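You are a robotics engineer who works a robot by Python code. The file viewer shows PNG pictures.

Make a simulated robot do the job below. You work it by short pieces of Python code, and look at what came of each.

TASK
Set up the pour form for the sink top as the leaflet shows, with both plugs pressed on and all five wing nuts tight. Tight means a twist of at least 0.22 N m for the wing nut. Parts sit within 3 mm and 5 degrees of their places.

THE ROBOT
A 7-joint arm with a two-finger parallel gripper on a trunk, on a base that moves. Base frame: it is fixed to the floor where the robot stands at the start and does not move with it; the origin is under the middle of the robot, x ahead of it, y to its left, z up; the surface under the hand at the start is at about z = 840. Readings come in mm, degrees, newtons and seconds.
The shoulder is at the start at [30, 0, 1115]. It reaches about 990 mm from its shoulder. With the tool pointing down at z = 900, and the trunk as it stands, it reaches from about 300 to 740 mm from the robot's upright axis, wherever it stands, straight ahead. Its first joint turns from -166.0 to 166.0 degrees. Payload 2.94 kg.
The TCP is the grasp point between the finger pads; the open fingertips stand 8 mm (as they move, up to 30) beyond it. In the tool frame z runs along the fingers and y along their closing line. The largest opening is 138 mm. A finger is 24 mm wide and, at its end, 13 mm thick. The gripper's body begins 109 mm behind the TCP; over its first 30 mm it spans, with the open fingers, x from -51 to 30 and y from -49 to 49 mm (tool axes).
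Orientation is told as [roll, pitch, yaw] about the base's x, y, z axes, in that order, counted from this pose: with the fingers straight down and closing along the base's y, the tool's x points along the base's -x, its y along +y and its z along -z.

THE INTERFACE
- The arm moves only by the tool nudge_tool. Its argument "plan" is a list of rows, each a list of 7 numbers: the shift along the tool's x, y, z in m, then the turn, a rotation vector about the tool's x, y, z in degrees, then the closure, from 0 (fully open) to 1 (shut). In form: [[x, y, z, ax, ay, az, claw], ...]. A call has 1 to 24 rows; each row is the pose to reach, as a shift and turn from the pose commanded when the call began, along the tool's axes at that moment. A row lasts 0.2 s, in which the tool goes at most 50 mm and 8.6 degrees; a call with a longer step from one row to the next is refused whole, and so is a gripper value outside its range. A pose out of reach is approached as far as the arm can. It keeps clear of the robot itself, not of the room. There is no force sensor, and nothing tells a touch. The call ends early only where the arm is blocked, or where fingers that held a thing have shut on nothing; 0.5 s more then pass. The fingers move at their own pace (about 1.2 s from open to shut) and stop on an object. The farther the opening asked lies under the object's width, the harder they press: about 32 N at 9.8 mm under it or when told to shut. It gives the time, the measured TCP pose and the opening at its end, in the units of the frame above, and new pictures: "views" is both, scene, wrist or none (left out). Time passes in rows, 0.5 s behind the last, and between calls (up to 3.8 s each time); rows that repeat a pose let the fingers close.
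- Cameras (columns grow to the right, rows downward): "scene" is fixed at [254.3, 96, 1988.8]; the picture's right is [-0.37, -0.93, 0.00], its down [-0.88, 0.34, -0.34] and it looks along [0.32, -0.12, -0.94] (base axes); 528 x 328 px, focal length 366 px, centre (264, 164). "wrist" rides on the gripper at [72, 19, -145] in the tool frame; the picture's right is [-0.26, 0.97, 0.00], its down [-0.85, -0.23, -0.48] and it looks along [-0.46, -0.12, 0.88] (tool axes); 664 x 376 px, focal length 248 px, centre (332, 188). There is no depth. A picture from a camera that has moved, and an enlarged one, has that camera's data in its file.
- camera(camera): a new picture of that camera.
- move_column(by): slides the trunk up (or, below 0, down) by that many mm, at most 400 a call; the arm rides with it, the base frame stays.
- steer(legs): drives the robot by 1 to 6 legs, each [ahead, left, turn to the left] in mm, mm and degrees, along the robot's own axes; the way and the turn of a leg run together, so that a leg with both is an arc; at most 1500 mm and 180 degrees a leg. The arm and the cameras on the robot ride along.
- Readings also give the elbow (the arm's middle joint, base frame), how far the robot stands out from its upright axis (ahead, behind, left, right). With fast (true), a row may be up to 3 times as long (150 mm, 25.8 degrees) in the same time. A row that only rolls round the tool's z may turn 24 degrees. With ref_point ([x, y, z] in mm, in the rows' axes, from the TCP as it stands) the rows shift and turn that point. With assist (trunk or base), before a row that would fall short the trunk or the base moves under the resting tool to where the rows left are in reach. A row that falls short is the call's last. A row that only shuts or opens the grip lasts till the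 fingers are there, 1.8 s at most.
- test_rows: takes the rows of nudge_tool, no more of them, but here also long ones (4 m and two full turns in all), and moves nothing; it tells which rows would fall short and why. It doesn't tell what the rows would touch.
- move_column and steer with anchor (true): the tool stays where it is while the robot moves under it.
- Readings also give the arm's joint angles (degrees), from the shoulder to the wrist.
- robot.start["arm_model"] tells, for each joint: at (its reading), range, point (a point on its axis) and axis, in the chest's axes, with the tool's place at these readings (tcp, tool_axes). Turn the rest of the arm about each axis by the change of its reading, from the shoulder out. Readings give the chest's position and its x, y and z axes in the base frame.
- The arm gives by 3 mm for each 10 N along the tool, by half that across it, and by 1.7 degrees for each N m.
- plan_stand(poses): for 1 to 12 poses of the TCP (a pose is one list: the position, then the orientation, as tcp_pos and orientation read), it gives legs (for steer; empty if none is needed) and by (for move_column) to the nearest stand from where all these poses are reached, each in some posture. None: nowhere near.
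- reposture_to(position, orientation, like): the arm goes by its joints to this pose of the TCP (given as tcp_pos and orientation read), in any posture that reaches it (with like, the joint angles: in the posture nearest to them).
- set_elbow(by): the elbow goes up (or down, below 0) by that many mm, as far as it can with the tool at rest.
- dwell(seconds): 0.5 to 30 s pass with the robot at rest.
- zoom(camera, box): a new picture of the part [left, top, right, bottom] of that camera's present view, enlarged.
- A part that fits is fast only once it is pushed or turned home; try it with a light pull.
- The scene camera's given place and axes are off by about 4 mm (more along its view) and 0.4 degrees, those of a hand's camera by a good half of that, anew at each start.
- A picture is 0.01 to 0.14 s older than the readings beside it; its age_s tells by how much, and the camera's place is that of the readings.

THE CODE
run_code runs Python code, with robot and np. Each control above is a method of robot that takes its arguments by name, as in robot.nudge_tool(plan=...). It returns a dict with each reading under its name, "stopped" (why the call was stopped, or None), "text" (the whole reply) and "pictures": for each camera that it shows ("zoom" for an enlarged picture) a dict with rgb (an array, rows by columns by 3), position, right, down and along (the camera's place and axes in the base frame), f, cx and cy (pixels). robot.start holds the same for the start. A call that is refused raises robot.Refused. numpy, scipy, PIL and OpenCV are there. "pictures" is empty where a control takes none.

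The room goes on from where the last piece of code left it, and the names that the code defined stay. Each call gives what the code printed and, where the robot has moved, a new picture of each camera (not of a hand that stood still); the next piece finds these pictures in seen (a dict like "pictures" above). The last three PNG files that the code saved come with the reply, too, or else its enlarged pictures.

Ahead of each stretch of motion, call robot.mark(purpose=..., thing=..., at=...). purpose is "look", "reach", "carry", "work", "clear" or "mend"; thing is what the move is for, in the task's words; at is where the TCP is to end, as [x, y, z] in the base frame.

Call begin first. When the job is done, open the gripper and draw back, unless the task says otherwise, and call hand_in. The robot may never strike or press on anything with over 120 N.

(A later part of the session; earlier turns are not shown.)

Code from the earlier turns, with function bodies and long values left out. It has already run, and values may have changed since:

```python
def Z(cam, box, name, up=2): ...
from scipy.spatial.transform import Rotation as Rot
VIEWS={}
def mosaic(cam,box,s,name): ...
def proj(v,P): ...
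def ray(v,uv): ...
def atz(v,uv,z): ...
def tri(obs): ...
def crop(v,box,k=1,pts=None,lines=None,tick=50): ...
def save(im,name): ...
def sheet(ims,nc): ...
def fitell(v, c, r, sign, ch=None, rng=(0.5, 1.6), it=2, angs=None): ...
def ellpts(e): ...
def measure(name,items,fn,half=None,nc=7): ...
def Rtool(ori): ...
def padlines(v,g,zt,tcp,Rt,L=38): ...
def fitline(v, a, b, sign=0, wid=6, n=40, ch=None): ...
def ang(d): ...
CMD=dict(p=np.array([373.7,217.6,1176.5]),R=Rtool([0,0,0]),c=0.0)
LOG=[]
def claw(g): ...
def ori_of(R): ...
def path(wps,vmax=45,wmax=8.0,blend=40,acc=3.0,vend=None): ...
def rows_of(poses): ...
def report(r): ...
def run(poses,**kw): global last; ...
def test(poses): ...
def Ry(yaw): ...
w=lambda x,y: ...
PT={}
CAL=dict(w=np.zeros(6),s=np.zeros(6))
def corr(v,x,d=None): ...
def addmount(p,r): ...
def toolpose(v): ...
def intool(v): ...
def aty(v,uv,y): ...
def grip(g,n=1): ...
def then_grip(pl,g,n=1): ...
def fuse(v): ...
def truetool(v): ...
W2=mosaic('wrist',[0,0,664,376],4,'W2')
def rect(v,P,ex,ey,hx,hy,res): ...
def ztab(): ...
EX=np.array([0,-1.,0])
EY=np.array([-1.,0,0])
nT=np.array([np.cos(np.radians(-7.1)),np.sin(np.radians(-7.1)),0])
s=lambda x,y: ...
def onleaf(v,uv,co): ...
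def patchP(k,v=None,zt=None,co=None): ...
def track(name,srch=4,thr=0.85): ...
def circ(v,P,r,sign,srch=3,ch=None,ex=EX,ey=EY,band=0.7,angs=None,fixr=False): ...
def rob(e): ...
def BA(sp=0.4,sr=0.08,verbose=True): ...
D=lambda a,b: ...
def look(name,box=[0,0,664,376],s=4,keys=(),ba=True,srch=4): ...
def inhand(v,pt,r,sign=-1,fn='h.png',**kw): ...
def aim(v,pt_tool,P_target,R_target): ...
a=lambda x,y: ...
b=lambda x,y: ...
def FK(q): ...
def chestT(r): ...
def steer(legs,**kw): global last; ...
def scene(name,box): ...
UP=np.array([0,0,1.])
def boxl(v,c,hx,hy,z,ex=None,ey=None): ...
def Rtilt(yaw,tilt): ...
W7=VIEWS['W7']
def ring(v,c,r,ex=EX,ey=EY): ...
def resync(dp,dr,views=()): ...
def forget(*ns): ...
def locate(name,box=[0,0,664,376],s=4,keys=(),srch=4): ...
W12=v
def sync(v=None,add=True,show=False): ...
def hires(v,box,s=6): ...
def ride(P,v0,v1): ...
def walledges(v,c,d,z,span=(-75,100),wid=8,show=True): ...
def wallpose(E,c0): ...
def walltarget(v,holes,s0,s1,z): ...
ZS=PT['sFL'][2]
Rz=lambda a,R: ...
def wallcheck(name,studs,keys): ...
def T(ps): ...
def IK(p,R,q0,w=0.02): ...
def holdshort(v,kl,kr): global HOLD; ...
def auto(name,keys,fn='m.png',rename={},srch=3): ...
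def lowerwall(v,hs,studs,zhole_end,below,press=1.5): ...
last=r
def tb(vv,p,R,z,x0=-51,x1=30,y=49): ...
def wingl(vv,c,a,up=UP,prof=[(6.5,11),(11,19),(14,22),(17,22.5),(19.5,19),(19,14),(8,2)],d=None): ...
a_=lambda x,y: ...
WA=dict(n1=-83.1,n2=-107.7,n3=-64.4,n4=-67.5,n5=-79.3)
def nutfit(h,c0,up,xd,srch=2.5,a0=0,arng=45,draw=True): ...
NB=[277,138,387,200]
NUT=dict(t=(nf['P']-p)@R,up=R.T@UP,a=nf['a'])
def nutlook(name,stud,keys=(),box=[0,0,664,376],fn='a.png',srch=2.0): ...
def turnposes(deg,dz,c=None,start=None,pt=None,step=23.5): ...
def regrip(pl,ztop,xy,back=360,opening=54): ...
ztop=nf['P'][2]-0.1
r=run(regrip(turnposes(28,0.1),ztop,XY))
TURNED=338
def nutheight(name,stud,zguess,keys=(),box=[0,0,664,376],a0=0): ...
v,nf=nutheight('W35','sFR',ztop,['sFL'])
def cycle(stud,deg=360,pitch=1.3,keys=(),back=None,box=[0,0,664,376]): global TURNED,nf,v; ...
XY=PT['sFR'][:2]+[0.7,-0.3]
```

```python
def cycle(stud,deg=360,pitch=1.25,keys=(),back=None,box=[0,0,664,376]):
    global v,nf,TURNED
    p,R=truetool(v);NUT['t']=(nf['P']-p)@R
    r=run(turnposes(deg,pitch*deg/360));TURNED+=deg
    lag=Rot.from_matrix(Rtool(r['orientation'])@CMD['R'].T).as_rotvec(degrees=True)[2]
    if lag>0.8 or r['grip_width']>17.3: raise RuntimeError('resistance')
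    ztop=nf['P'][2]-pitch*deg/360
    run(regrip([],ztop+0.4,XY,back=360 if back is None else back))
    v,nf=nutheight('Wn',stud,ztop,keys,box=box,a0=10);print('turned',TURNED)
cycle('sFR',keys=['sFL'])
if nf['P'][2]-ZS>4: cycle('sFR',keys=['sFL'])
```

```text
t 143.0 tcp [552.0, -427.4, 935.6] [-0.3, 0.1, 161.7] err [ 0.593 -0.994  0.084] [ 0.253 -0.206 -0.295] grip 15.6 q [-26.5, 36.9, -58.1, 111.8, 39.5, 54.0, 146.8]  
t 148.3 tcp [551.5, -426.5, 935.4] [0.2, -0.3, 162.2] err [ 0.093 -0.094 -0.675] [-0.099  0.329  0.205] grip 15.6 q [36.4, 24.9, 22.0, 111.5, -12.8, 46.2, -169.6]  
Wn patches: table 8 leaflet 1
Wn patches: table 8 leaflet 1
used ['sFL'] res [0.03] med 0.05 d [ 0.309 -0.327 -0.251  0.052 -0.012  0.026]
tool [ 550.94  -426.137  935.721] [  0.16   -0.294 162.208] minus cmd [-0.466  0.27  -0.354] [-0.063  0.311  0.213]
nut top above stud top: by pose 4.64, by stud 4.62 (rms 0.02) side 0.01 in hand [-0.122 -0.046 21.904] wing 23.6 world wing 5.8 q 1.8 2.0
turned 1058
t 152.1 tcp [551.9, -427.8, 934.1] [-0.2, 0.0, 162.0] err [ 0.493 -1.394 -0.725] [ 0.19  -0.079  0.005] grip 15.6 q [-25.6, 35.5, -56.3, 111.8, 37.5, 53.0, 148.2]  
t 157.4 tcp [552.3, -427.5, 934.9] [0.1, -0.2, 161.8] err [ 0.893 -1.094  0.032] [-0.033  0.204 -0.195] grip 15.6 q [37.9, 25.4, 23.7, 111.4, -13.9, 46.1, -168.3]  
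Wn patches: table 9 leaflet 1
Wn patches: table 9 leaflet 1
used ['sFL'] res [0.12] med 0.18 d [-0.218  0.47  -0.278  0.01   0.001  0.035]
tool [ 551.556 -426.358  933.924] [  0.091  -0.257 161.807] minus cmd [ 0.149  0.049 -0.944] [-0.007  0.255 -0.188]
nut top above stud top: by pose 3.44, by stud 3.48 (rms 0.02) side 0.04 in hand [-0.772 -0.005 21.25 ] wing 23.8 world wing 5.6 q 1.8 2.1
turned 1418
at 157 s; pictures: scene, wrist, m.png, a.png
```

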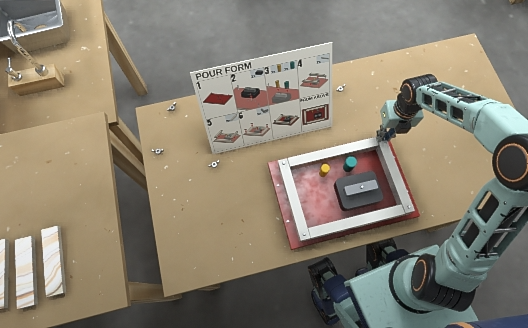

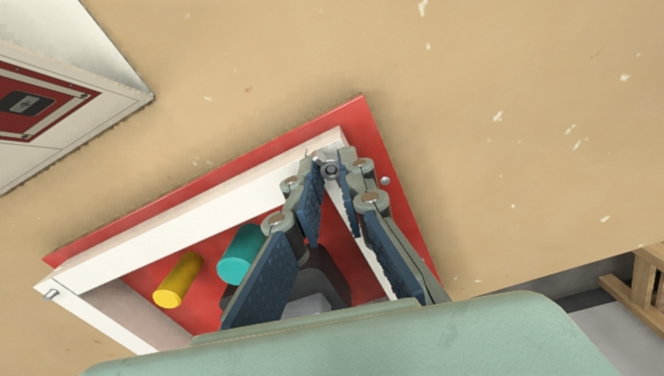

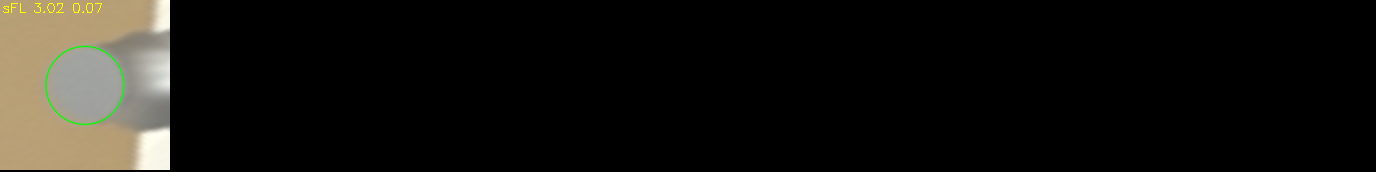

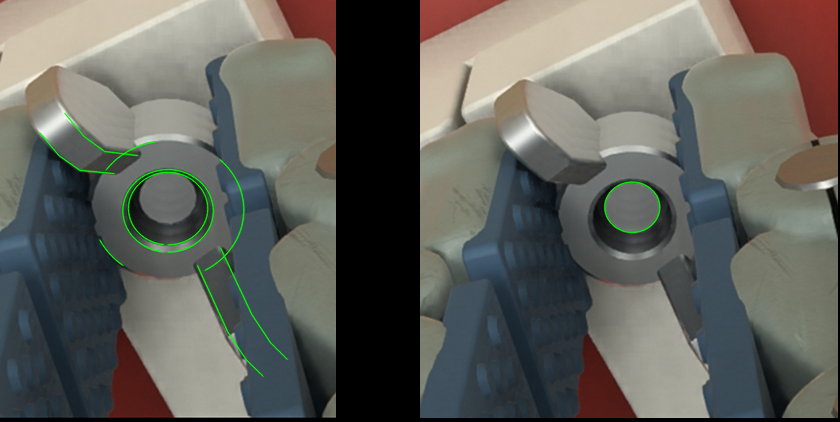

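```python
def step(deg,pitch=1.25,full=None):
    global TURNED
    r=robot.nudge_tool(plan=rows_of(ps:=turnposes(deg,pitch*deg/360)));globals()['last']=r
    CMD.update(p=ps[-1][0].copy(),R=ps[-1][1].copy(),c=ps[-1][2]);LOG.append((dict(CMD),{k:x for k,x in r.items() if k!='pictures'}));TURNED+=deg
    if r['stopped']: print(r['text']);raise RuntimeError('stopped')
    h=mosaic('wrist',NB,6,'_h');fuse(h);p,R=truetool(h);del VIEWS['_h']
    f=nutfit(h,p+R@NUT['t'],UP,R[:,0],srch=1.5,a0=20,arng=30);save(f['im'],'a.png')
    lag=Rot.from_matrix(R@CMD['R'].T).as_rotvec(degrees=True)[2]
    print('turned %.0f lag %.2f grip %.1f wing %.1f'%(TURNED,lag,r['grip_width'],f['a']),'in hand',((f['P']-p)@R).round(2),'dz %.1f'%(p[2]-CMD['p'][2]),'q7',r['joint angles'][6])
    return lag,r['grip_width'],f['a']
p,R=truetool(v);NUT['t']=(nf['P']-p)@R
free=True
for d_ in (300,30,30):
    lag,g_,a_=step(d_)
    if lag>0.6 or g_>16.3 or a_>27: free=False;break
if free:
    ztop=nf['P'][2]-1.25
    run(regrip([],ztop+0.6,XY+[-0.3,0],back=360));v,nf=nutheight('Wn','sFR',ztop,['sFL'],a0=10)
```

```text
turned 1718 lag -0.33 grip 15.6 wing 23.6 in hand [-0.63 -0.03 21.25] dz -1.0 q7 98.6
turned 1748 lag -0.05 grip 15.6 wing 23.8 in hand [-0.59 -0.02 21.25] dz -1.1 q7 124.2
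turned 1778 lag -0.03 grip 15.6 wing 23.8 in hand [-0.57 -0.   21.25] dz -0.3 q7 149.9
t 169.3 tcp [551.3, -427.6, 935.3] [0.2, -0.1, 161.7] err [ 0.193 -1.194  1.372] [-0.159  0.14  -0.295] grip 16.5 q [39.1, 25.4, 25.3, 111.8, -15.0, 46.0, -167.2]  
Wn patches: table 11 leaflet 1
Wn patches: table 11 leaflet 2
used ['sFL'] res [0.06] med 0.19 d [-0.41   1.293  0.015 -0.017 -0.04   0.032]
tool [ 550.426 -426.004  935.284] [  0.154  -0.035 161.759] minus cmd [-0.68   0.402  1.356] [-0.136  0.064 -0.236]
nut top above stud top: by pose 2.06, by stud 2.17 (rms 0.02) side -0.03 in hand [ 0.366 -0.065 23.914] wing 20.4 world wing 2.2 q 1.7 2.1
at 169 s; pictures: scene, wrist, m.png, a.png
```

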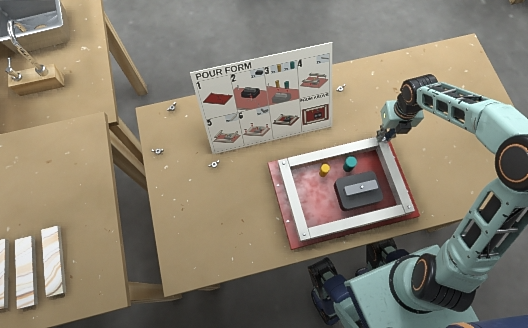

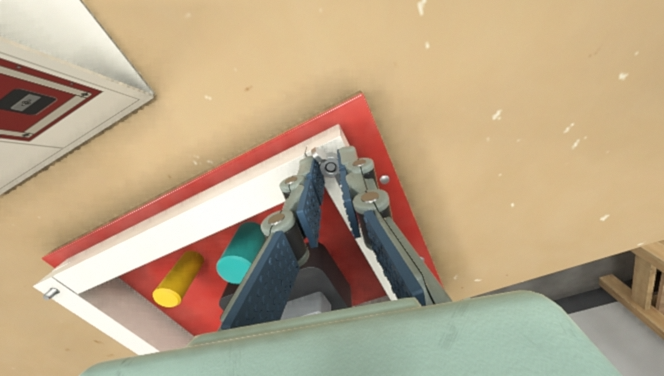

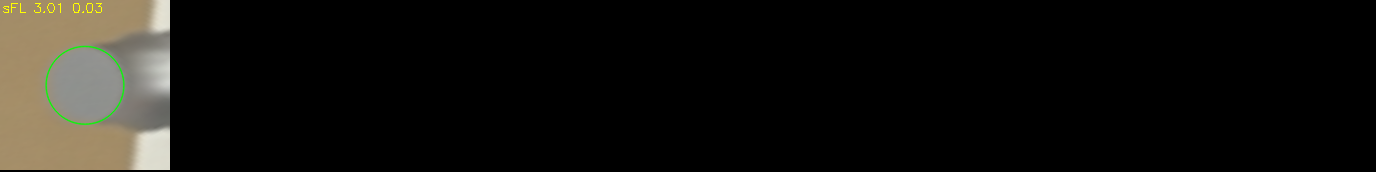

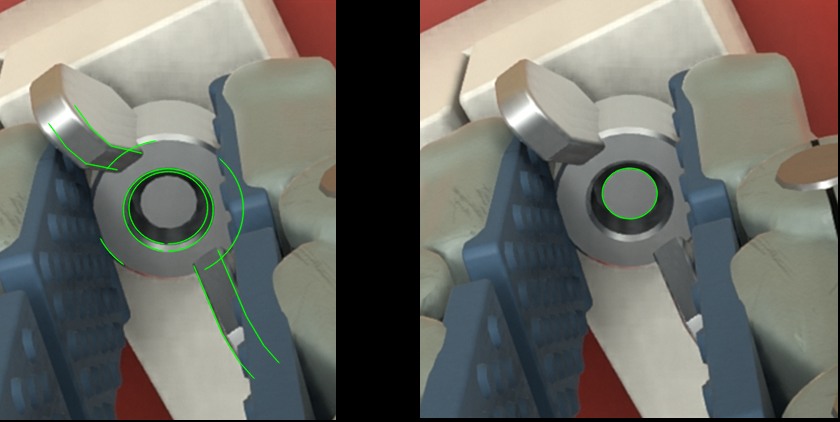

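```python
p,R=truetool(v);NUT['t']=(nf['P']-p)@R
for d_ in [40]+[20]*14:
    lag,g_,a_=step(d_)
    if lag>0.45 or g_>17.0 or a_>26.5: break
```

```text
turned 1818 lag -0.07 grip 15.5 wing 23.0 in hand [ 0.31 -0.06 23.91] dz 1.7 q7 -132.0
turned 1838 lag 0.59 grip 15.9 wing 24.8 in hand [ 0.16 -0.07 23.91] dz 1.4 q7 -114.8
at 171 s; pictures: scene, wrist, a.png
```

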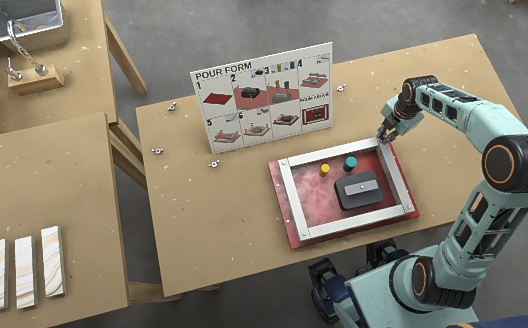

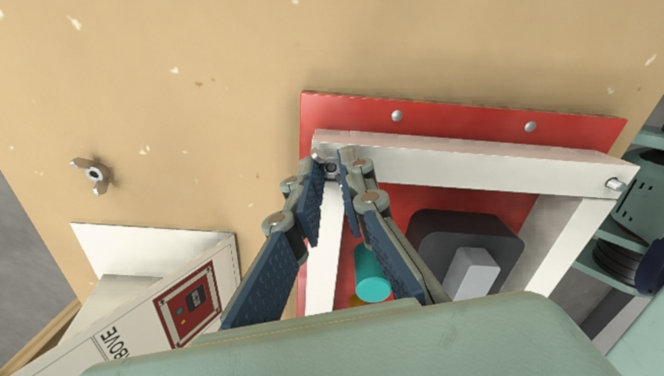

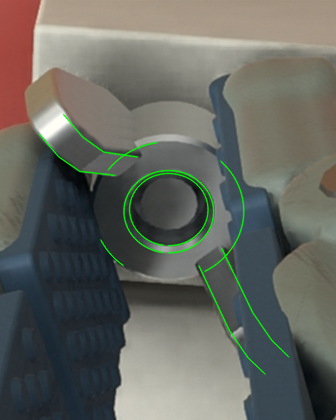

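```python
lag,g_,a_=step(5)
```

```text
turned 1843 lag 0.37 grip 15.9 wing 25.6 in hand [ 0.1  -0.06 23.91] dz 1.0 q7 -110.1
at 171 s; pictures: scene, wrist, a.png
```

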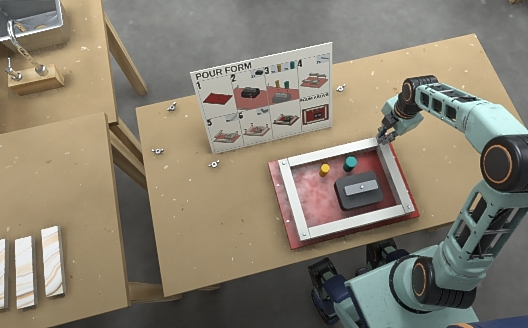

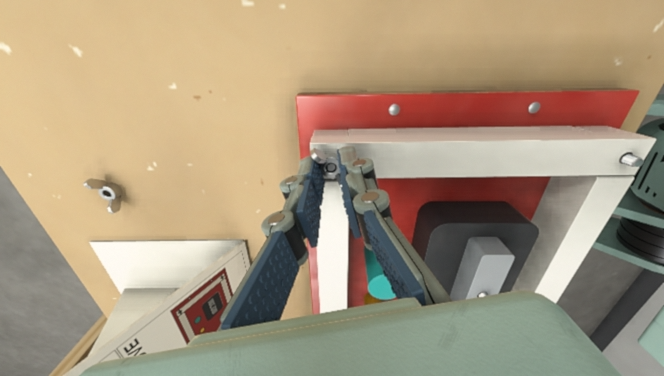

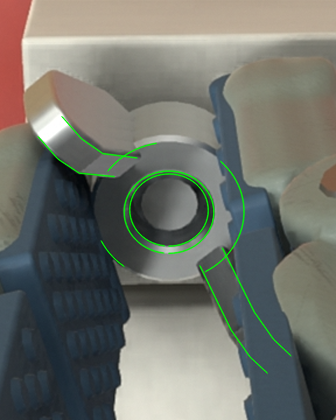

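```python
for i in range(6):
    lag,g_,a_=step(10)
    if lag>0.85 or g_>17.3 or a_>30: break
```

```text
turned 1853 lag 1.05 grip 15.9 wing 26.4 in hand [ 0.17 -0.08 23.91] dz 1.1 q7 -101.6
at 172 s; pictures: scene, wrist, a.png
```

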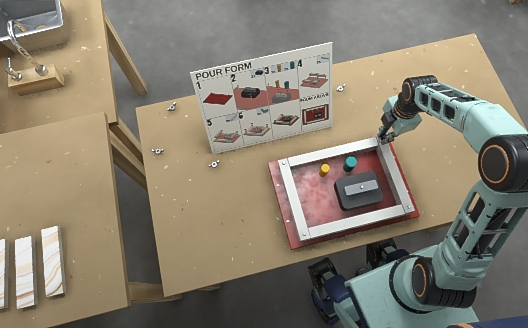

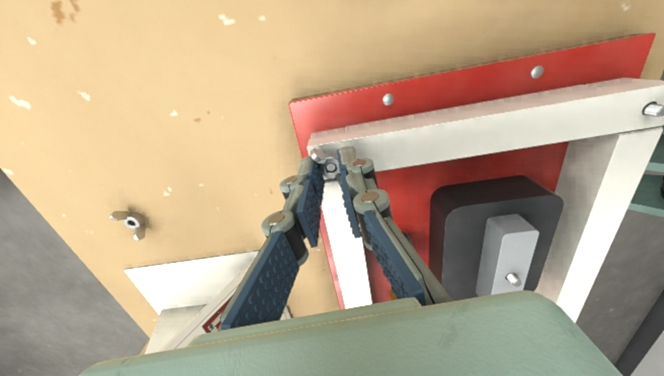

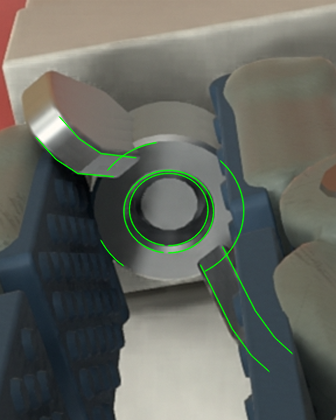

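```python
TORQ={}
def release(stud,keys=(),opening=54):
    global v,nf
    v0=locate('Wa',keys=keys);y0=ori_of(truetool(v0)[1])[2];r0=last['orientation'][2]
    run(grip(opening))
    v,nf=nutheight('Wb',stud,PT[stud][2]+1.9,keys,a0=20);y1=ori_of(truetool(v)[1])[2]
    sb=(y0-y1+180)%360-180;TORQ[stud]=sb/1.7
    print('spring-back %.2f deg (reading %.1f) -> %.2f N m'%(sb,r0-last['orientation'][2],sb/1.7))
robot.mark(purpose='clear',thing='first wing nut',at=list(CMD['p']+[0,0,35]))
release('sFR',['sNR'])
```

```text
Wa patches: table 10 leaflet 0
Wa patches: table 10 leaflet 0
used [] res [] med 0.14 d [ 0.106 -0.114  0.112  0.02   0.041  0.078]
tool [ 550.792 -425.751  934.91 ] [ 0.189  0.118 88.12 ] minus cmd [-0.637  0.338  1.243] [-0.11   0.176  1.124]
t 172.4 tcp [553.2, -426.0, 931.9] [0.1, -0.3, 87.1] err [ 1.771  0.089 -1.767] [0.304 0.067 0.105] grip 53.7 q [26.2, 24.1, 9.4, 111.6, -5.0, 44.9, -101.2]  
Wb patches: table 9 leaflet 0
Wb patches: table 9 leaflet 0
used [] res [] med 0.11 d [ 0.11   0.198  0.363  0.048 -0.057 -0.008]
tool [ 552.31  -425.303  932.985] [ 0.034 -0.371 87.136] minus cmd [ 0.881  0.786 -0.682] [ 0.371 -0.002  0.141]
nut top above stud top: by pose 1.90, by stud 2.07 (rms 0.02) side 0.0 in hand [ 1.101  1.537 21.716] wing 26.8 world wing 113.9 q 2.0 3.1
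spring-back 0.98 deg (reading 0.9) -> 0.58 N m
at 172 s; pictures: scene, wrist, a.png
```

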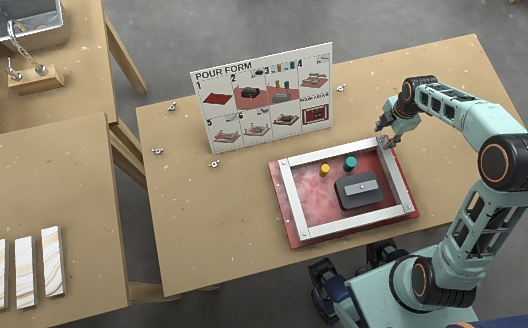

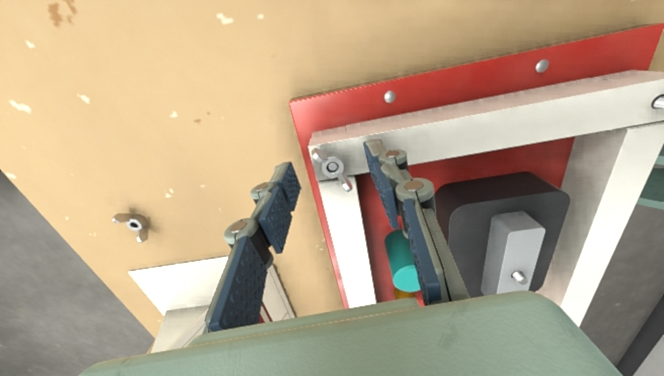

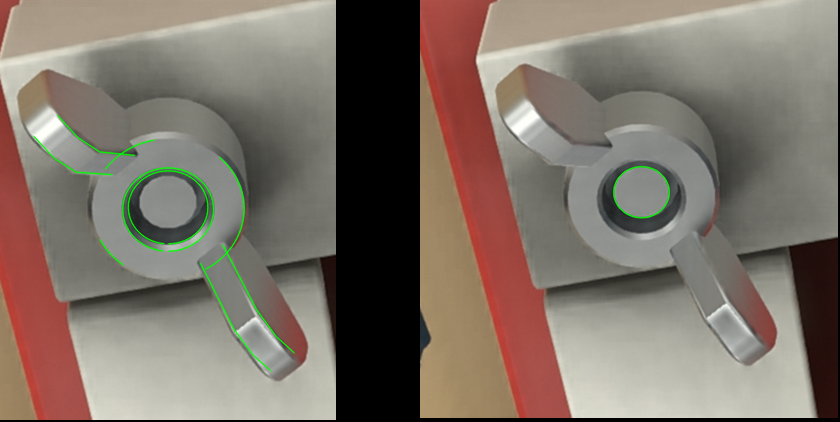

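```python
def ypath(wps,**kw):
    """like path, but waypoints carry an unwrapped upright yaw; long turns are split"""
    out=[];p0=CMD['p'];y0=YAW[0]
    for w_ in wps:
        p,y=np.array(w_[0],float),(y0 if w_[1] is None else w_[1]);n=max(1,int(np.ceil(abs(y-y0)/120)))
        for i in range(1,n+1): out.append((p0+(p-p0)*i/n,Rz(y0+(y-y0)*i/n-YAW[0],CMD['R']) if kw.get('keep',True) else Ry(y),w_[2])+tuple(w_[3:]))
        p0,y0=p,y
    # keep every row a pure roll about the tool's own z
    R0=CMD['R'];res=[];yy=YAW[0];p0=CMD['p'];y0=YAW[0];k=0
    for w_ in wps:
        y=(y0 if w_[1] is None else w_[1]);n=max(1,int(np.ceil(abs(y-y0)/120)))
        for i in range(1,n+1):
            o=list(out[k]);o[1]=R0@Rot.from_euler('z',-(y0+(y-y0)*i/n-YAW[0]),degrees=True).as_matrix();res.append(tuple(o));k+=1
        y0=y
    return path(res,**kw)
def curyaw():
    cp,_=chestT(last);az=ang(CMD['p']-cp-[30,0,0]);y=ori_of(CMD['R'])[2];g=az-last['joint angles'][6]
    return y+360*round((g-y)/360)
def gripcheck(k,keys=()):
    global v,nf
    v=locate('Wg',keys=keys);sync(v);h=hires(v,NB);p,R=truetool(v)
    nf=nutfit(h,PT[k],UP,R[:,0],a0=10);print('moved',nf['P']-PT[k],'in hand',(nf['P']-p)@R,'wing %.1f q %.1f %.1f'%(nf['a'],nf['q'],nf['qa']))
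    save(nf['im'],'a.png');NUT.update(t=(nf['P']-p)@R,up=R.T@UP,a=nf['a'])
YAW=[curyaw()];print(YAW,ori_of(CMD['R']))
h=VIEWS['W31'];f=nutfit(h,PT['n5'],UP,np.array([1.,0,0]),a0=WA['n5'],arng=10);print(f['a'],f['P']-PT['n5']);WA['n5']=f['a']
for k,h in (('n1',W2),('n2',W7),('n3',W12)):
    f=nutfit(h,PT[k],UP,np.array([1.,0,0]),a0=WA[k],arng=10);print(k,f['a'],f['P']-PT[k]);WA[k]=f['a']
tg=np.r_[PT['n5'][:2],874.6];yw=WA['n5']+180-21
robot.mark(purpose='reach',thing='second wing nut',at=list(tg))
pl=ypath([(CMD['p']+[0,0,34],None,None,25),(np.r_[tg[:2]+[-40,-8],950],yw,40),(tg+[0,0,36],None,None,30),(tg,None,None,16)],acc=2.0)
tr=test(pl)
if 'every row' in tr['text']:
    r=run(then_grip(pl,0));gripcheck('n5')
```

```text
[np.float64(86.99520319481479)] [ 0.017  0.    86.995]
-77.50000000000004 [-0.043 -0.036  0.   ]
n1 -83.30000000000003 [-0.039  0.026  0.   ]
n2 -107.90000000000003 [0.027 0.012 0.   ]
n3 -62.60000000000005 [ 0.029 -0.     0.   ]
13 rows; every row is in reach
t 176.3 tcp [795.6, -405.5, 874.6] [0.1, 0.1, 81.2] err [ 0.603 -1.07   0.   ] [-0.084  0.096 -0.3  ] grip 16.3 q [13.1, 64.2, 8.0, 47.3, -7.8, 69.1, -88.1]  
Wg patches: table 4 leaflet 0
Wg patches: table 4 leaflet 0
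used [] res [] med 0.34 d [-0.326  0.641  0.169  0.069  0.04  -0.014]
tool [ 794.495 -403.227  874.14 ] [ 0.21   0.036 81.242] minus cmd [-0.502  1.203 -0.46 ] [-0.005  0.195 -0.258]
sync [-0.082  0.184 -0.189  0.002  0.025  0.002]
moved [-0.691  0.091  0.   ] in hand [ 1.114 -0.063 21.965] wing 22.6 q 2.5 3.0
at 176 s; pictures: scene, wrist, a.png
```

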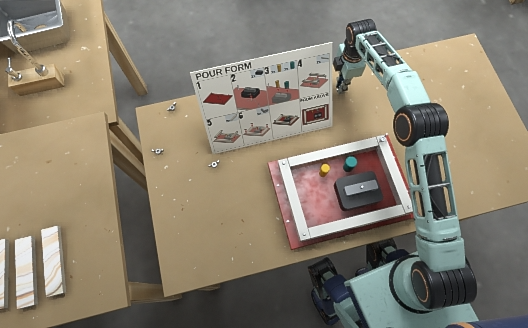

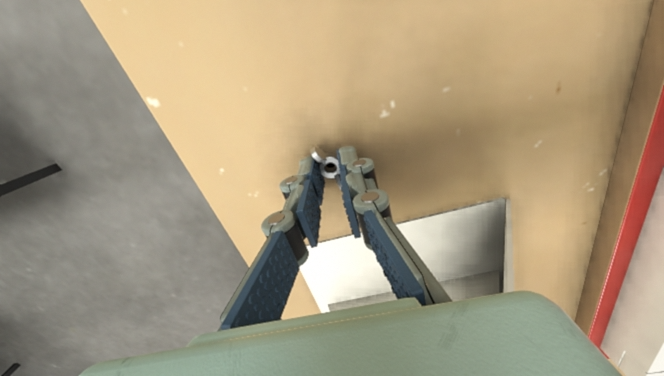

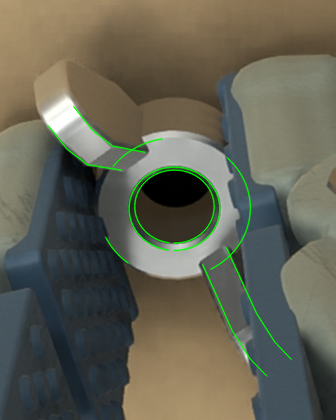

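```python
def azim(P): return ang(np.array(P)-chestT(last)[0]-[30,0,0])
def carrynut(stud,via,thing,keys,wind=178):
    global v,nf
    YAW[0]=curyaw();yw=azim(PT[stud])+wind;Rt=CMD['R']@Rot.from_euler('z',-(yw-YAW[0]),degrees=True).as_matrix()
    tg=PT[stud]+[0,0,5+11]-Rt@NUT['t'];print(YAW,yw,tg,ori_of(Rt))
    pts=[CMD['p']+[0,0,50]]+[np.array(q,float) for q in via]+[tg+[0,0,22]];L=np.cumsum([0]+[np.linalg.norm(b-a) for a,b in zip(pts,pts[1:])])
    wps=[(pts[0],None,None,30)]+[(q,YAW[0]+(yw-YAW[0])*l/L[-1],None) for q,l in zip(pts[1:],L[1:])]+[(tg,None,None,12)]
    pl=ypath(wps,acc=2.0,wmax=22);tr=test(pl)
    assert 'every row' in tr['text']
    robot.mark(purpose='carry',thing=thing,at=list(tg-[0,0,8]))
    try: r=run(pl)
    except robot.Refused as ex: print('refused',ex);r=run(ypath(wps,acc=2.0,wmax=8.4))
    print([l for l in r['text'].split('\n') if 'allow' in l])
    v,nf=nutlook('Wh',stud,keys);sync(v)
carrynut('sNL',[[670,-385,978]],'second wing nut',['sC','sFL'])
```

```text
[np.float64(81.5022913340825)] 220.65192313355584 [363.43  -70.479 947.212] [  -0.03    -0.03  -139.348]
19 rows; every row is in reach
refused row 4 steps farther than a row can; nothing moved
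t 181.2 tcp [363.9, -71.2, 948.1] [-0.1, -0.1, -139.5] err [ 0.47  -0.721  0.888] [ 0.008  0.099 -0.152] grip 16.3 q [7.7, 9.6, 53.0, 134.8, -11.7, 40.0, -166.6]  
["joints allow a turn about the tool's z of: [350.0, -60.0]"]
Wh patches: table 0 leaflet 0
Wh patches: table 0 leaflet 0
used ['sC'] res [0.02] med 0.02 d [ 0.122  0.072 -0.113  0.027 -0.014  0.021]
tool [363.402 -71.145 947.343] [  -0.094   -0.088 -139.433] minus cmd [-0.028 -0.665  0.131] [ 0.012  0.086 -0.085]
nut in hand [ 0.985 -0.059 21.965] wing 22.4 q 2.0 2.1 | bottom - stud top [-0.21 -0.72  5.13]
sync [-0.002 -0.091  0.06   0.001  0.017  0.003]
at 181 s; pictures: scene, wrist, m.png, a.png
```

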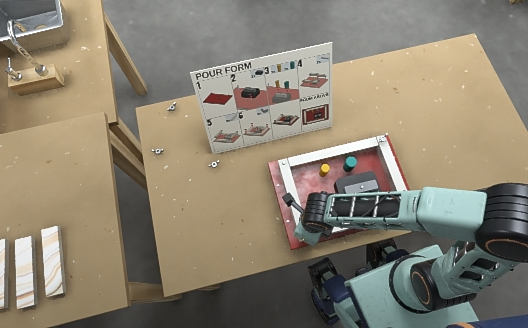

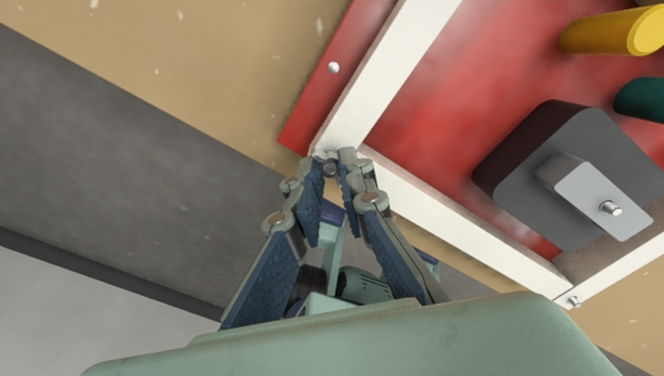

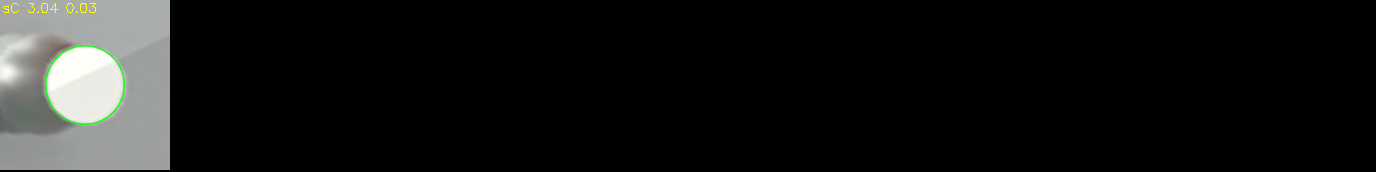

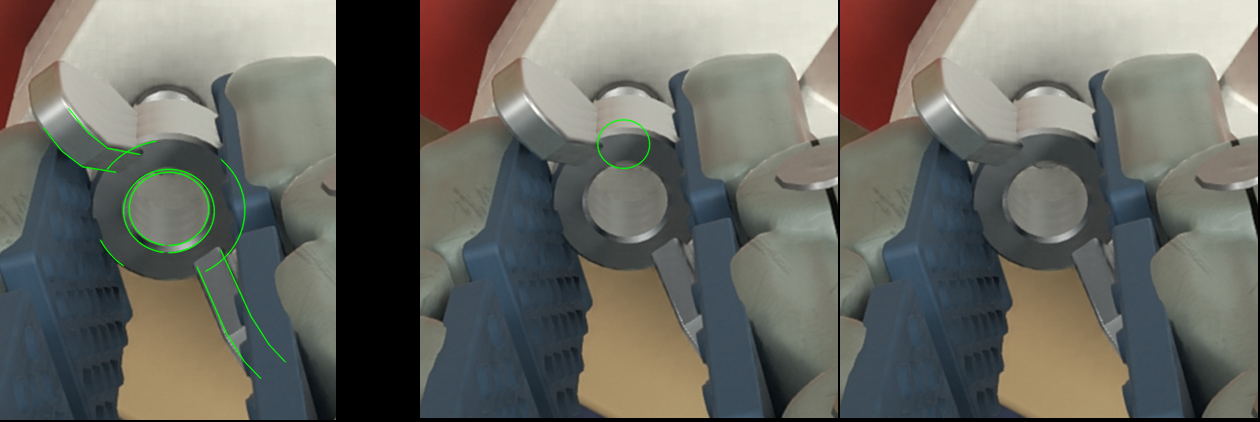

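```python
def seatnut(stud,keys):
    global v,nf
    p,R=truetool(v);NUT['t']=(nf['P']-p)@R;off=nf['P']-11*R@NUT['up']-PT[stud]
    pc=CMD['p']+np.r_[-0.85*off[:2],-(off[2]-2.3)]
    run(path([(pc,None,None,1.8),(pc+[0,0,-6.3],None,None,2.2)],acc=1))
    v,nf=nutlook('Ws',stud,keys)
seatnut('sNL',['sC','sNR'])
f_=turnposes(335,1.2);b_=turnposes(-360,0,start=f_[-1]);test(f_+b_)
```

```text
t 182.6 tcp [365.2, -70.5, 940.2] [-0.1, -0.1, -139.4] err [ 1.593 -0.543  2.058] [ 0.007  0.082 -0.055] grip 16.3 q [6.3, 11.3, 52.1, 135.2, -14.2, 38.7, -164.3]  
Ws patches: table 0 leaflet 0
Ws patches: table 0 leaflet 0
used ['sC', 'sNR'] res [0.12 0.08] med 0.1 d [-0.371 -0.042 -0.243  0.056  0.01  -0.013]
tool [363.753 -70.208 939.568] [  -0.134   -0.073 -139.423] minus cmd [ 0.146 -0.251  1.427] [ 0.05   0.083 -0.078]
nut in hand [ 0.652 -0.023 21.965] wing 22.6 q 1.8 2.1 | bottom - stud top [-0.1  -0.   -2.64]
33 rows; would fall short: row 7, 8, 9, 10, 14, 15, 16, 17, 18 (row 7: joint 6, 7 at its end (1 is at the shoulder); short by 1.0 mm and 102.0 degrees; another posture of the arm reaches the last pose; with assist the robot looks for a place from which the rows are in reach)
at 183 s; pictures: scene, wrist, m.png, a.png
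```

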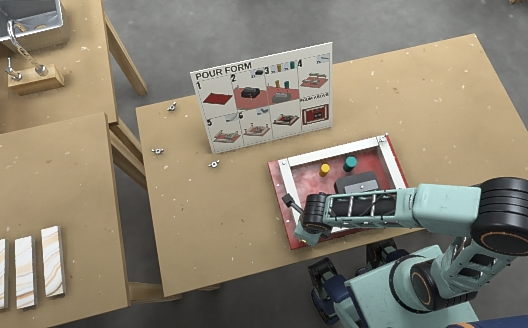

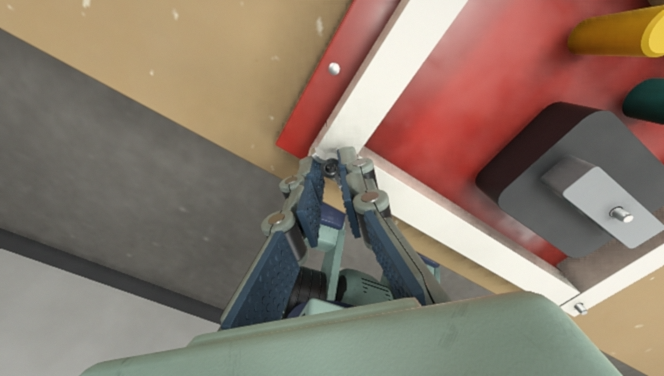

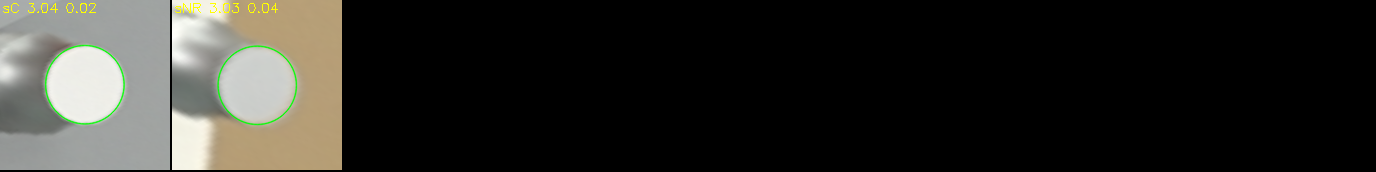

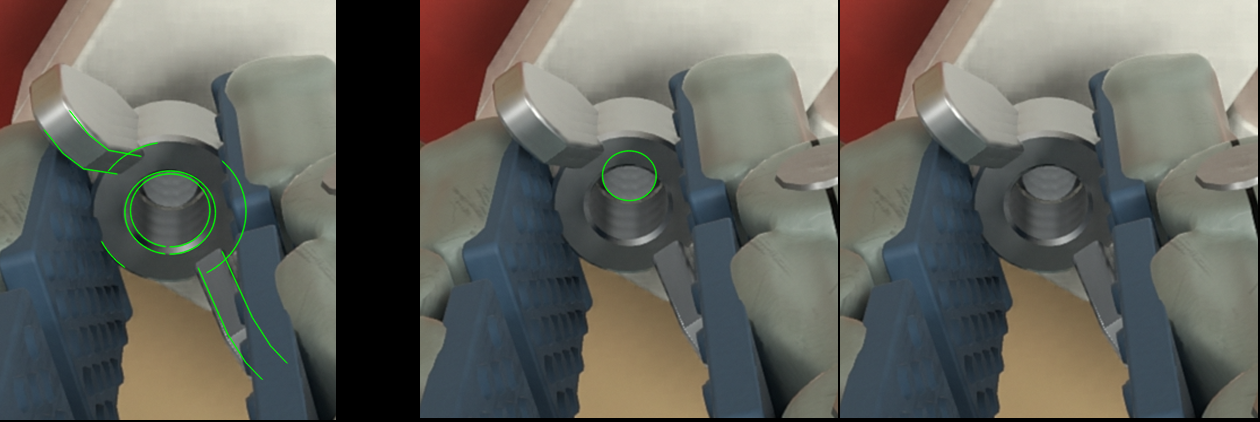

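```python
def testroll(a,b):
    rows=[[0,0,0,0,0,float(x),1] for x in list(np.linspace(0,a,13)[1:])+list(np.linspace(a,b,13)[1:])]
    t=robot.test_rows(plan=rows)['text'];print(a,b,t);return 'every row' in t
testroll(330,-30)
```

```text
330 -30 every row is in reach
at 183 s; pictures: scene, wrist
```

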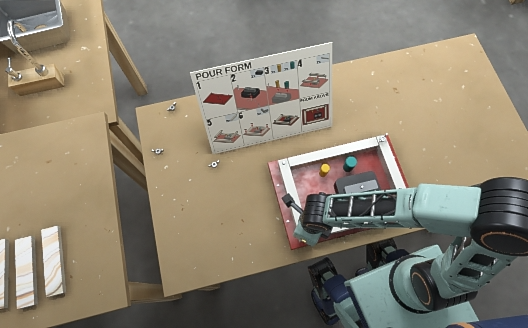

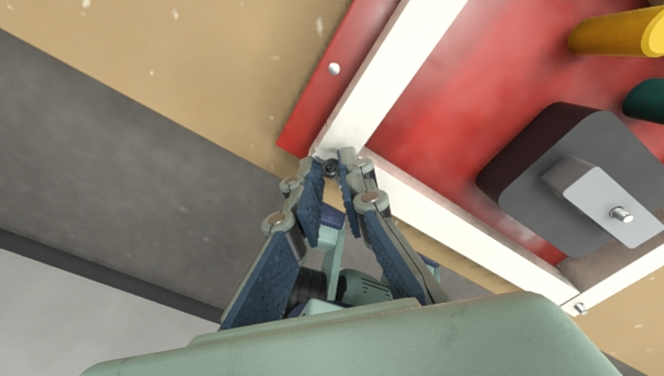

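```python
def firststroke(stud,thing,deg,keys):
    global TURNED,XY,W0ANG
    p,R=truetool(v);W0ANG=(ang(R[:,0])+nf['a'])%180;print('start wing',W0ANG)
    robot.mark(purpose='work',thing=thing,at=list(p-[0,0,6.3]))
    TURNED=0;XY=PT[stud][:2]-0.4*(p-CMD['p'])[:2]
    cycle(stud,deg,keys=keys)
firststroke('sNL','second wing nut',330,['sC','sNR','sFL'])
```

```text
start wing 63.17674920433522
t 186.1 tcp [365.0, -70.3, 938.1] [-0.1, 0.2, -109.8] err [ 1.107 -0.162  1.104] [ 0.218 -0.032 -0.455] grip 16.3 q [-35.8, 7.4, 6.8, 135.2, -1.0, 37.5, 153.1]  
t 191.6 tcp [365.6, -71.8, 939.4] [0.1, -0.1, -109.3] err [ 1.441 -2.196  0.643] [-0.131 -0.121  0.045] grip 16.3 q [26.8, 25.7, 78.8, 135.1, -36.5, 45.9, -172.7]  
Wn patches: table 2 leaflet 0
Wn patches: table 2 leaflet 0
used [] res [] med 0.12 d [-0.317  0.126  0.139  0.004  0.064  0.008]
tool [364.331 -70.176 939.189] [   0.045   -0.134 -109.273] minus cmd [ 0.172 -0.572  0.433] [-0.145 -0.058  0.072]
nut top above stud top: by pose 6.71, by stud 7.18 (rms 0.03) side 0.01 in hand [ 0.606 -0.038 22.765] wing 22.0 world wing 92.7 q 1.7 2.3
turned 330
at 192 s; pictures: scene, wrist, m.png, a.png
```

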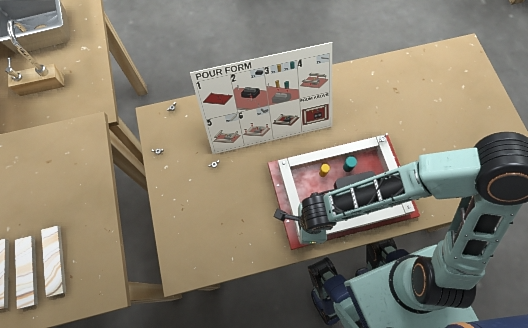

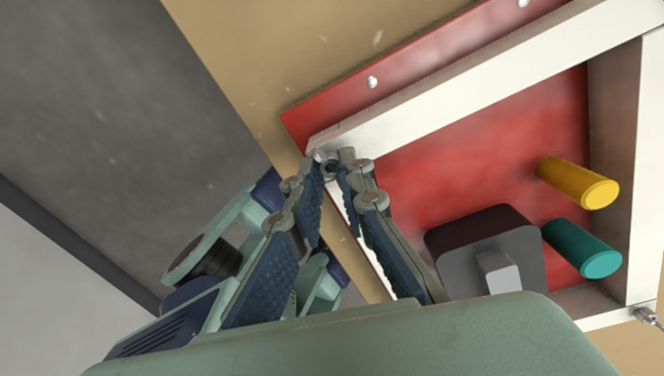

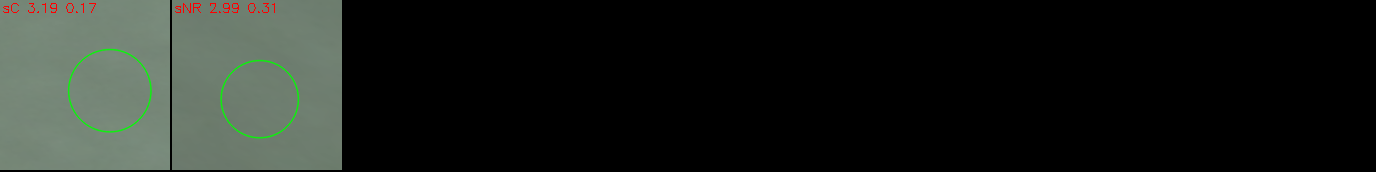

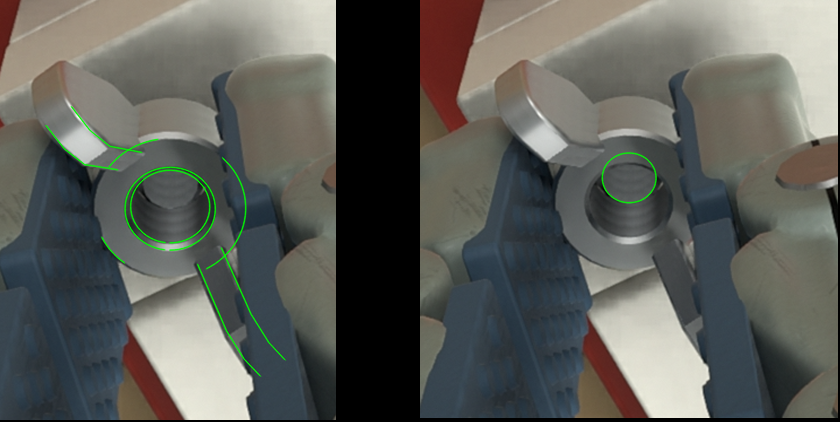

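```python
def rundown(stud,keys,n=3):
    H_=[(TURNED,nf['P'][2]-PT[stud][2])]
    for i in range(n):
        assert H_[-1][1]>4.0
        cycle(stud,keys=keys);H_.append((TURNED,nf['P'][2]-PT[stud][2]))
        assert 0.7<H_[-2][1]-H_[-1][1]<1.8
    print('seat expected at',[round(t+(h_-2.1)/1.25*360) for t,h_ in H_])
print('first nut would give',[round(t+(h_-2.1)/1.25*360) for t,h_ in [(333,6.97),(675,5.83),(1034,4.62),(1394,3.48),(1758,2.17)]])
rundown('sNL',[])
```

```text
first nut would give [1736, 1749, 1760, 1791, 1778]
t 195.9 tcp [363.6, -70.3, 936.5] [0.1, 0.1, -109.4] err [-0.559 -0.696 -1.007] [ 0.058 -0.187 -0.055] grip 15.5 q [-26.8, 7.5, 16.5, 135.4, -3.5, 37.2, 155.4]  
t 201.7 tcp [363.8, -70.0, 936.9] [0.0, 0.2, -109.3] err [-0.359 -0.396 -0.573] [ 0.185 -0.126  0.045] grip 15.5 q [29.3, 34.4, 84.7, 135.4, -46.2, 51.2, -163.4]  
Wn patches: table 2 leaflet 0
Wn patches: table 2 leaflet 0
used [] res [] med 0.11 d [ 0.083 -0.381  0.098 -0.05   0.009 -0.006]
tool [363.965 -70.339 937.496] [   0.017    0.125 -109.372] minus cmd [-0.194 -0.734  0.023] [ 0.109 -0.117 -0.027]
nut top above stud top: by pose 5.89, by stud 5.89 (rms 0.04) side 0.02 in hand [ 0.628  0.042 22.362] wing 22.8 world wing 93.4 q 1.7 2.3
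turned 690
t 205.5 tcp [364.4, -71.1, 936.7] [-0.1, 0.1, -109.4] err [ 0.241 -1.496  0.477] [ 0.124  0.002 -0.055] grip 15.5 q [-24.1, 7.7, 19.3, 135.3, -4.0, 37.4, 155.7]  
t 210.8 tcp [364.4, -71.2, 937.0] [0.0, 0.0, -109.3] err [ 0.241 -1.596  0.815] [-0.003 -0.059  0.045] grip 15.5 q [29.6, 37.8, 86.3, 135.2, -49.0, 53.9, -161.0]  
Wn patches: table 2 leaflet 0
Wn patches: table 2 leaflet 0
used [] res [] med 0.16 d [-0.18   0.21   0.085  0.039  0.045  0.082]
tool [364.196 -70.31  936.943] [  -0.134    0.021 -109.154] minus cmd [ 0.037 -0.706  0.758] [0.06  0.06  0.192]
nut top above stud top: by pose 4.77, by stud 4.79 (rms 0.03) side -0.02 in hand [ 0.554 -0.042 22.908] wing 23.0 world wing 93.8 q 1.7 2.4
turned 1050
t 214.8 tcp [365.2, -70.6, 935.9] [0.1, 0.2, -109.6] err [ 1.041 -0.996  0.965] [ 0.152 -0.22  -0.255] grip 15.5 q [-24.0, 7.8, 19.5, 135.5, -4.4, 37.0, 156.4]  
t 220.3 tcp [365.1, -71.0, 935.9] [0.1, 0.0, -109.4] err [ 0.941 -1.396  0.815] [-0.037 -0.154 -0.055] grip 15.5 q [29.1, 36.1, 85.1, 135.4, -47.9, 52.4, -161.7]  
Wn patches: table 2 leaflet 0
Wn patches: table 2 leaflet 0
used [] res [] med 0.04 d [-0.19   0.07   0.018  0.006  0.031 -0.042]
tool [364.203 -70.504 936.287] [   0.032   -0.025 -109.461] minus cmd [ 0.043 -0.9    1.202] [-0.037 -0.081 -0.116]
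nut top above stud top: by pose 3.41, by stud 3.69 (rms 0.02) side 0.05 in hand [ 0.834 -0.058 23.351] wing 23.4 world wing 93.9 q 1.8 2.5
turned 1410
seat expected at [1792, 1781, 1824, 1868]
at 220 s; pictures: scene, wrist, a.png
```

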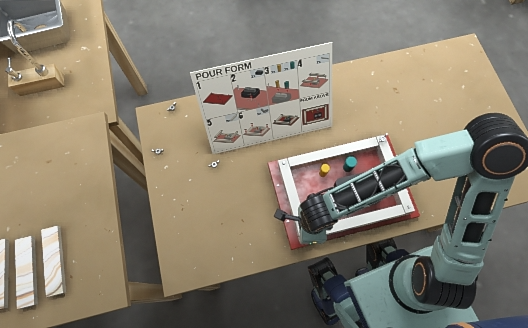

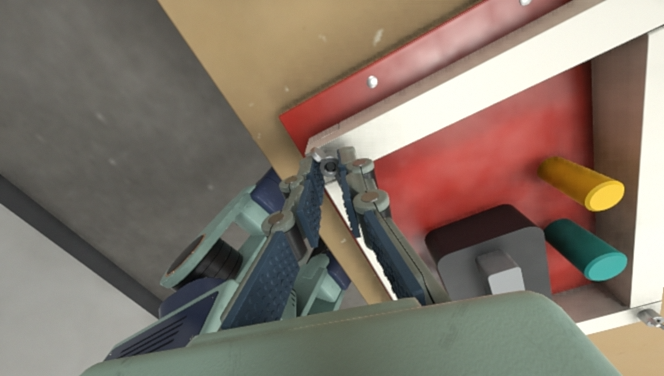

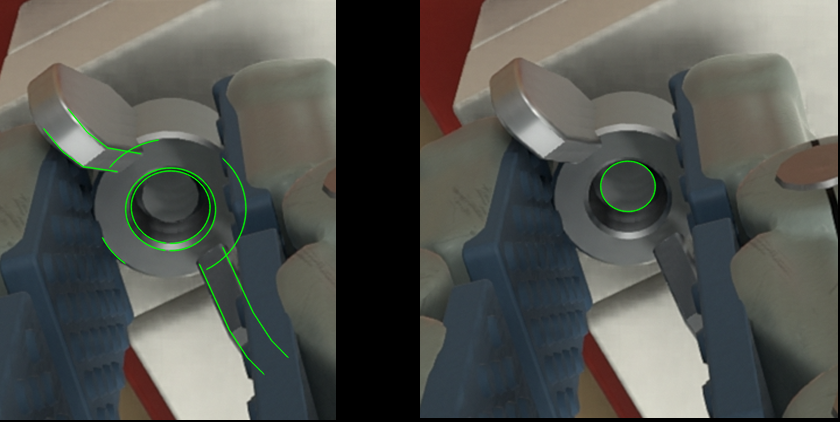

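```python
def tighten(first=24):
    p,R=truetool(v);NUT['t']=(nf['P']-p)@R;d_=first
    for i in range(9):
        lag,g_,a_=step(d_)
        if lag>1.05 or g_>17.3 or a_>28 or (lag>0.65 and a_>25.2): return True
        d_=8 if (a_>24.4 and lag>0.25) or lag>0.6 else 16
    return False
cycle('sNL',back=180,keys=['sC','sFL'])
if tighten():
    robot.mark(purpose='clear',thing='second wing nut',at=list(CMD['p']+[0,0,35]));release('sNL',['sC','sFL'])
```

```text
t 224.0 tcp [363.9, -69.7, 934.4] [-0.2, 0.1, -109.6] err [-0.259 -0.096  0.565] [ 0.157  0.096 -0.255] grip 15.9 q [-25.8, 8.1, 17.3, 135.5, -3.5, 36.9, 155.3]  
t 228.2 tcp [363.8, -69.4, 934.8] [0.0, -0.1, 70.8] err [-0.359  0.204  0.814] [ 0.091 -0.092  0.145] grip 15.7 q [1.0, 10.9, 46.4, 135.4, -13.0, 37.7, -15.6]  
Wn patches: table 3 leaflet 4
Wn patches: table 3 leaflet 4
used ['sFL'] res [0.09] med 0.09 d [ 0.154 -0.426 -0.083 -0.074  0.007 -0.018]
tool [364.246 -69.442 935.021] [-0.029 -0.066 70.712] minus cmd [0.087 0.162 1.036] [ 0.049 -0.109  0.057]
nut top above stud top: by pose 2.24, by stud 2.14 (rms 0.02) side 0.02 in hand [ 0.229 -0.017 23.633] wing 24.0 world wing 94.7 q 1.6 2.8
turned 1770
turned 1794 lag 0.10 grip 15.7 wing 23.8 in hand [ 0.23 -0.03 23.63] dz 0.8 q7 6.5
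turned 1810 lag 0.25 grip 15.7 wing 23.4 in hand [ 0.17 -0.12 23.63] dz 0.6 q7 21.2
turned 1826 lag 0.71 grip 15.9 wing 25.2 in hand [ 0.42 -0.06 23.63] dz 1.0 q7 35.7
turned 1834 lag 0.55 grip 15.9 wing 26.0 in hand [ 0.45 -0.05 23.63] dz 0.7 q7 42.8
turned 1842 lag 0.86 grip 15.9 wing 27.0 in hand [ 0.48 -0.   23.63] dz 0.9 q7 50.5
Wa patches: table 8 leaflet 0
Wa patches: table 9 leaflet 0
used ['sC'] res [0.16] med 0.15 d [ 0.352 -0.656  0.159 -0.024 -0.035  0.09 ]
tool [364.64  -69.784 934.867] [ 0.234  0.047 -0.395] minus cmd [0.311 0.031 1.131] [ 0.232 -0.016  0.95 ]
t 231.7 tcp [365.8, -72.3, 935.3] [0.2, 0.1, -1.6] err [ 1.472 -2.486  1.565] [ 0.199  0.035 -0.255] grip 53.9 q [-10.7, 9.2, 33.3, 135.4, -7.9, 37.1, 51.4]  
Wb patches: table 9 leaflet 0
Wb patches: table 9 leaflet 0
used ['sC'] res [0.14] med 0.16 d [ 0.158  0.129  0.169  0.022 -0.002  0.06 ]
tool [365.788 -70.28  934.911] [ 0.271  0.095 -1.546] minus cmd [ 1.46  -0.466  1.175] [ 0.27   0.029 -0.201]
nut top above stud top: by pose 1.91, by stud 1.71 (rms 0.02) side 0.02 in hand [ 1.473  0.36  23.961] wing 25.2 world wing 23.7 q 2.2 2.6
spring-back 1.15 deg (reading 1.1) -> 0.68 N m
at 232 s; pictures: scene, wrist, m.png, a.png
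```

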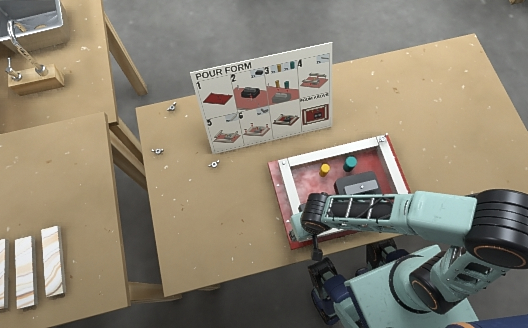

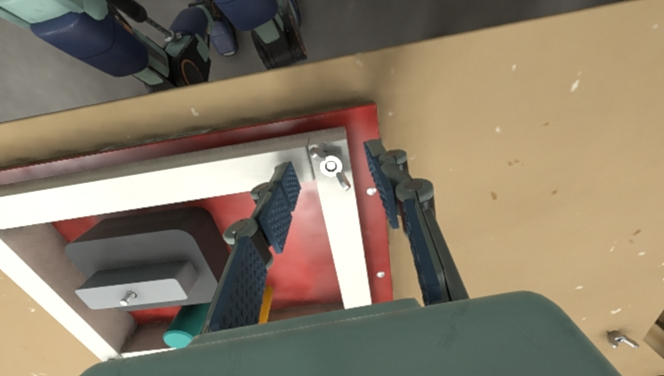

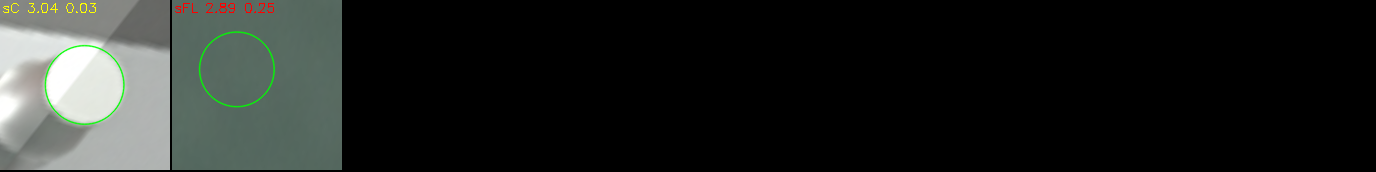

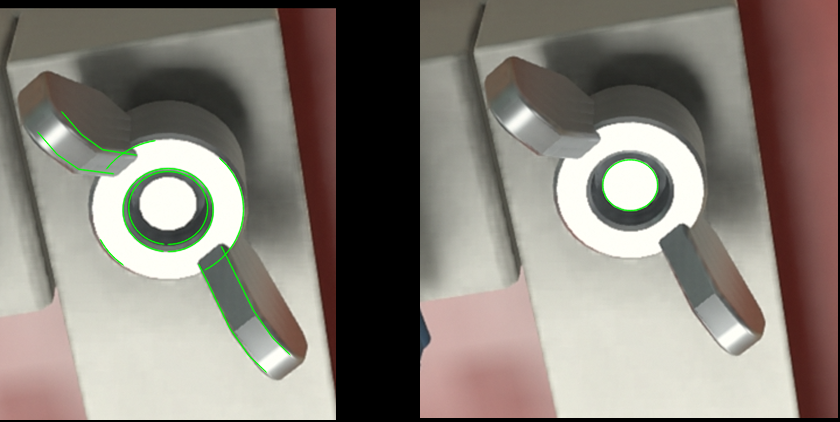

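```python
print('leaflet edge depth',[(round(float(q@nT),1),round(float(q[2]),1)) for q in onleaf(W2,np.array([[1091,111],[1080,450]])/.55,CAL['l'])],'nut depth',PT['n1']@nT)
YAW[0]=curyaw();tg=np.r_[PT['n1'][:2],874.6];yw=WA['n1']+180-21;print(YAW,yw)
robot.mark(purpose='reach',thing='third wing nut',at=list(tg))
pl=ypath([(CMD['p']+[0,0,34],None,None,25),(np.r_[tg[:2]+[-30,-15],950],yw,28),(tg+[0,0,36],None,None,30),(tg,None,None,14)],acc=2.0)
tr=test(pl)
if 'every row' in tr['text']:
    r=run(then_grip(pl,0));gripcheck('n1',['n2'])
```

```text
leaflet edge depth [(708.0, 846.7), (707.8, 846.9)] nut depth 670.0452246444698
[np.float64(-1.3451902465086056)] 75.69999999999997
18 rows; every row is in reach
t 236.4 tcp [690.4, 105.7, 874.6] [0.1, -0.1, 75.6] err [ 1.836 -1.411  0.   ] [ 0.118  0.013 -0.1  ] grip 16.3 q [-22.8, 69.7, 35.4, 43.2, -34.2, 74.4, -28.6]  
Wg patches: table 6 leaflet 4
Wg patches: table 6 leaflet 4
used [] res [] med 0.2 d [-0.118 -0.097 -0.127 -0.009  0.018  0.017]
tool [689.719 106.551 874.654] [ 0.125 -0.099 75.568] minus cmd [ 1.155 -0.56   0.054] [ 0.124  0.037 -0.132]
sync [ 0.213 -0.11  -0.     0.003  0.007 -0.017]
moved [ 1.263 -0.181  0.   ] in hand [-0.355 -0.059 22.453] wing 23.2 q 2.6 2.9
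at 236 s; pictures: scene, wrist, m.png, a.png
```

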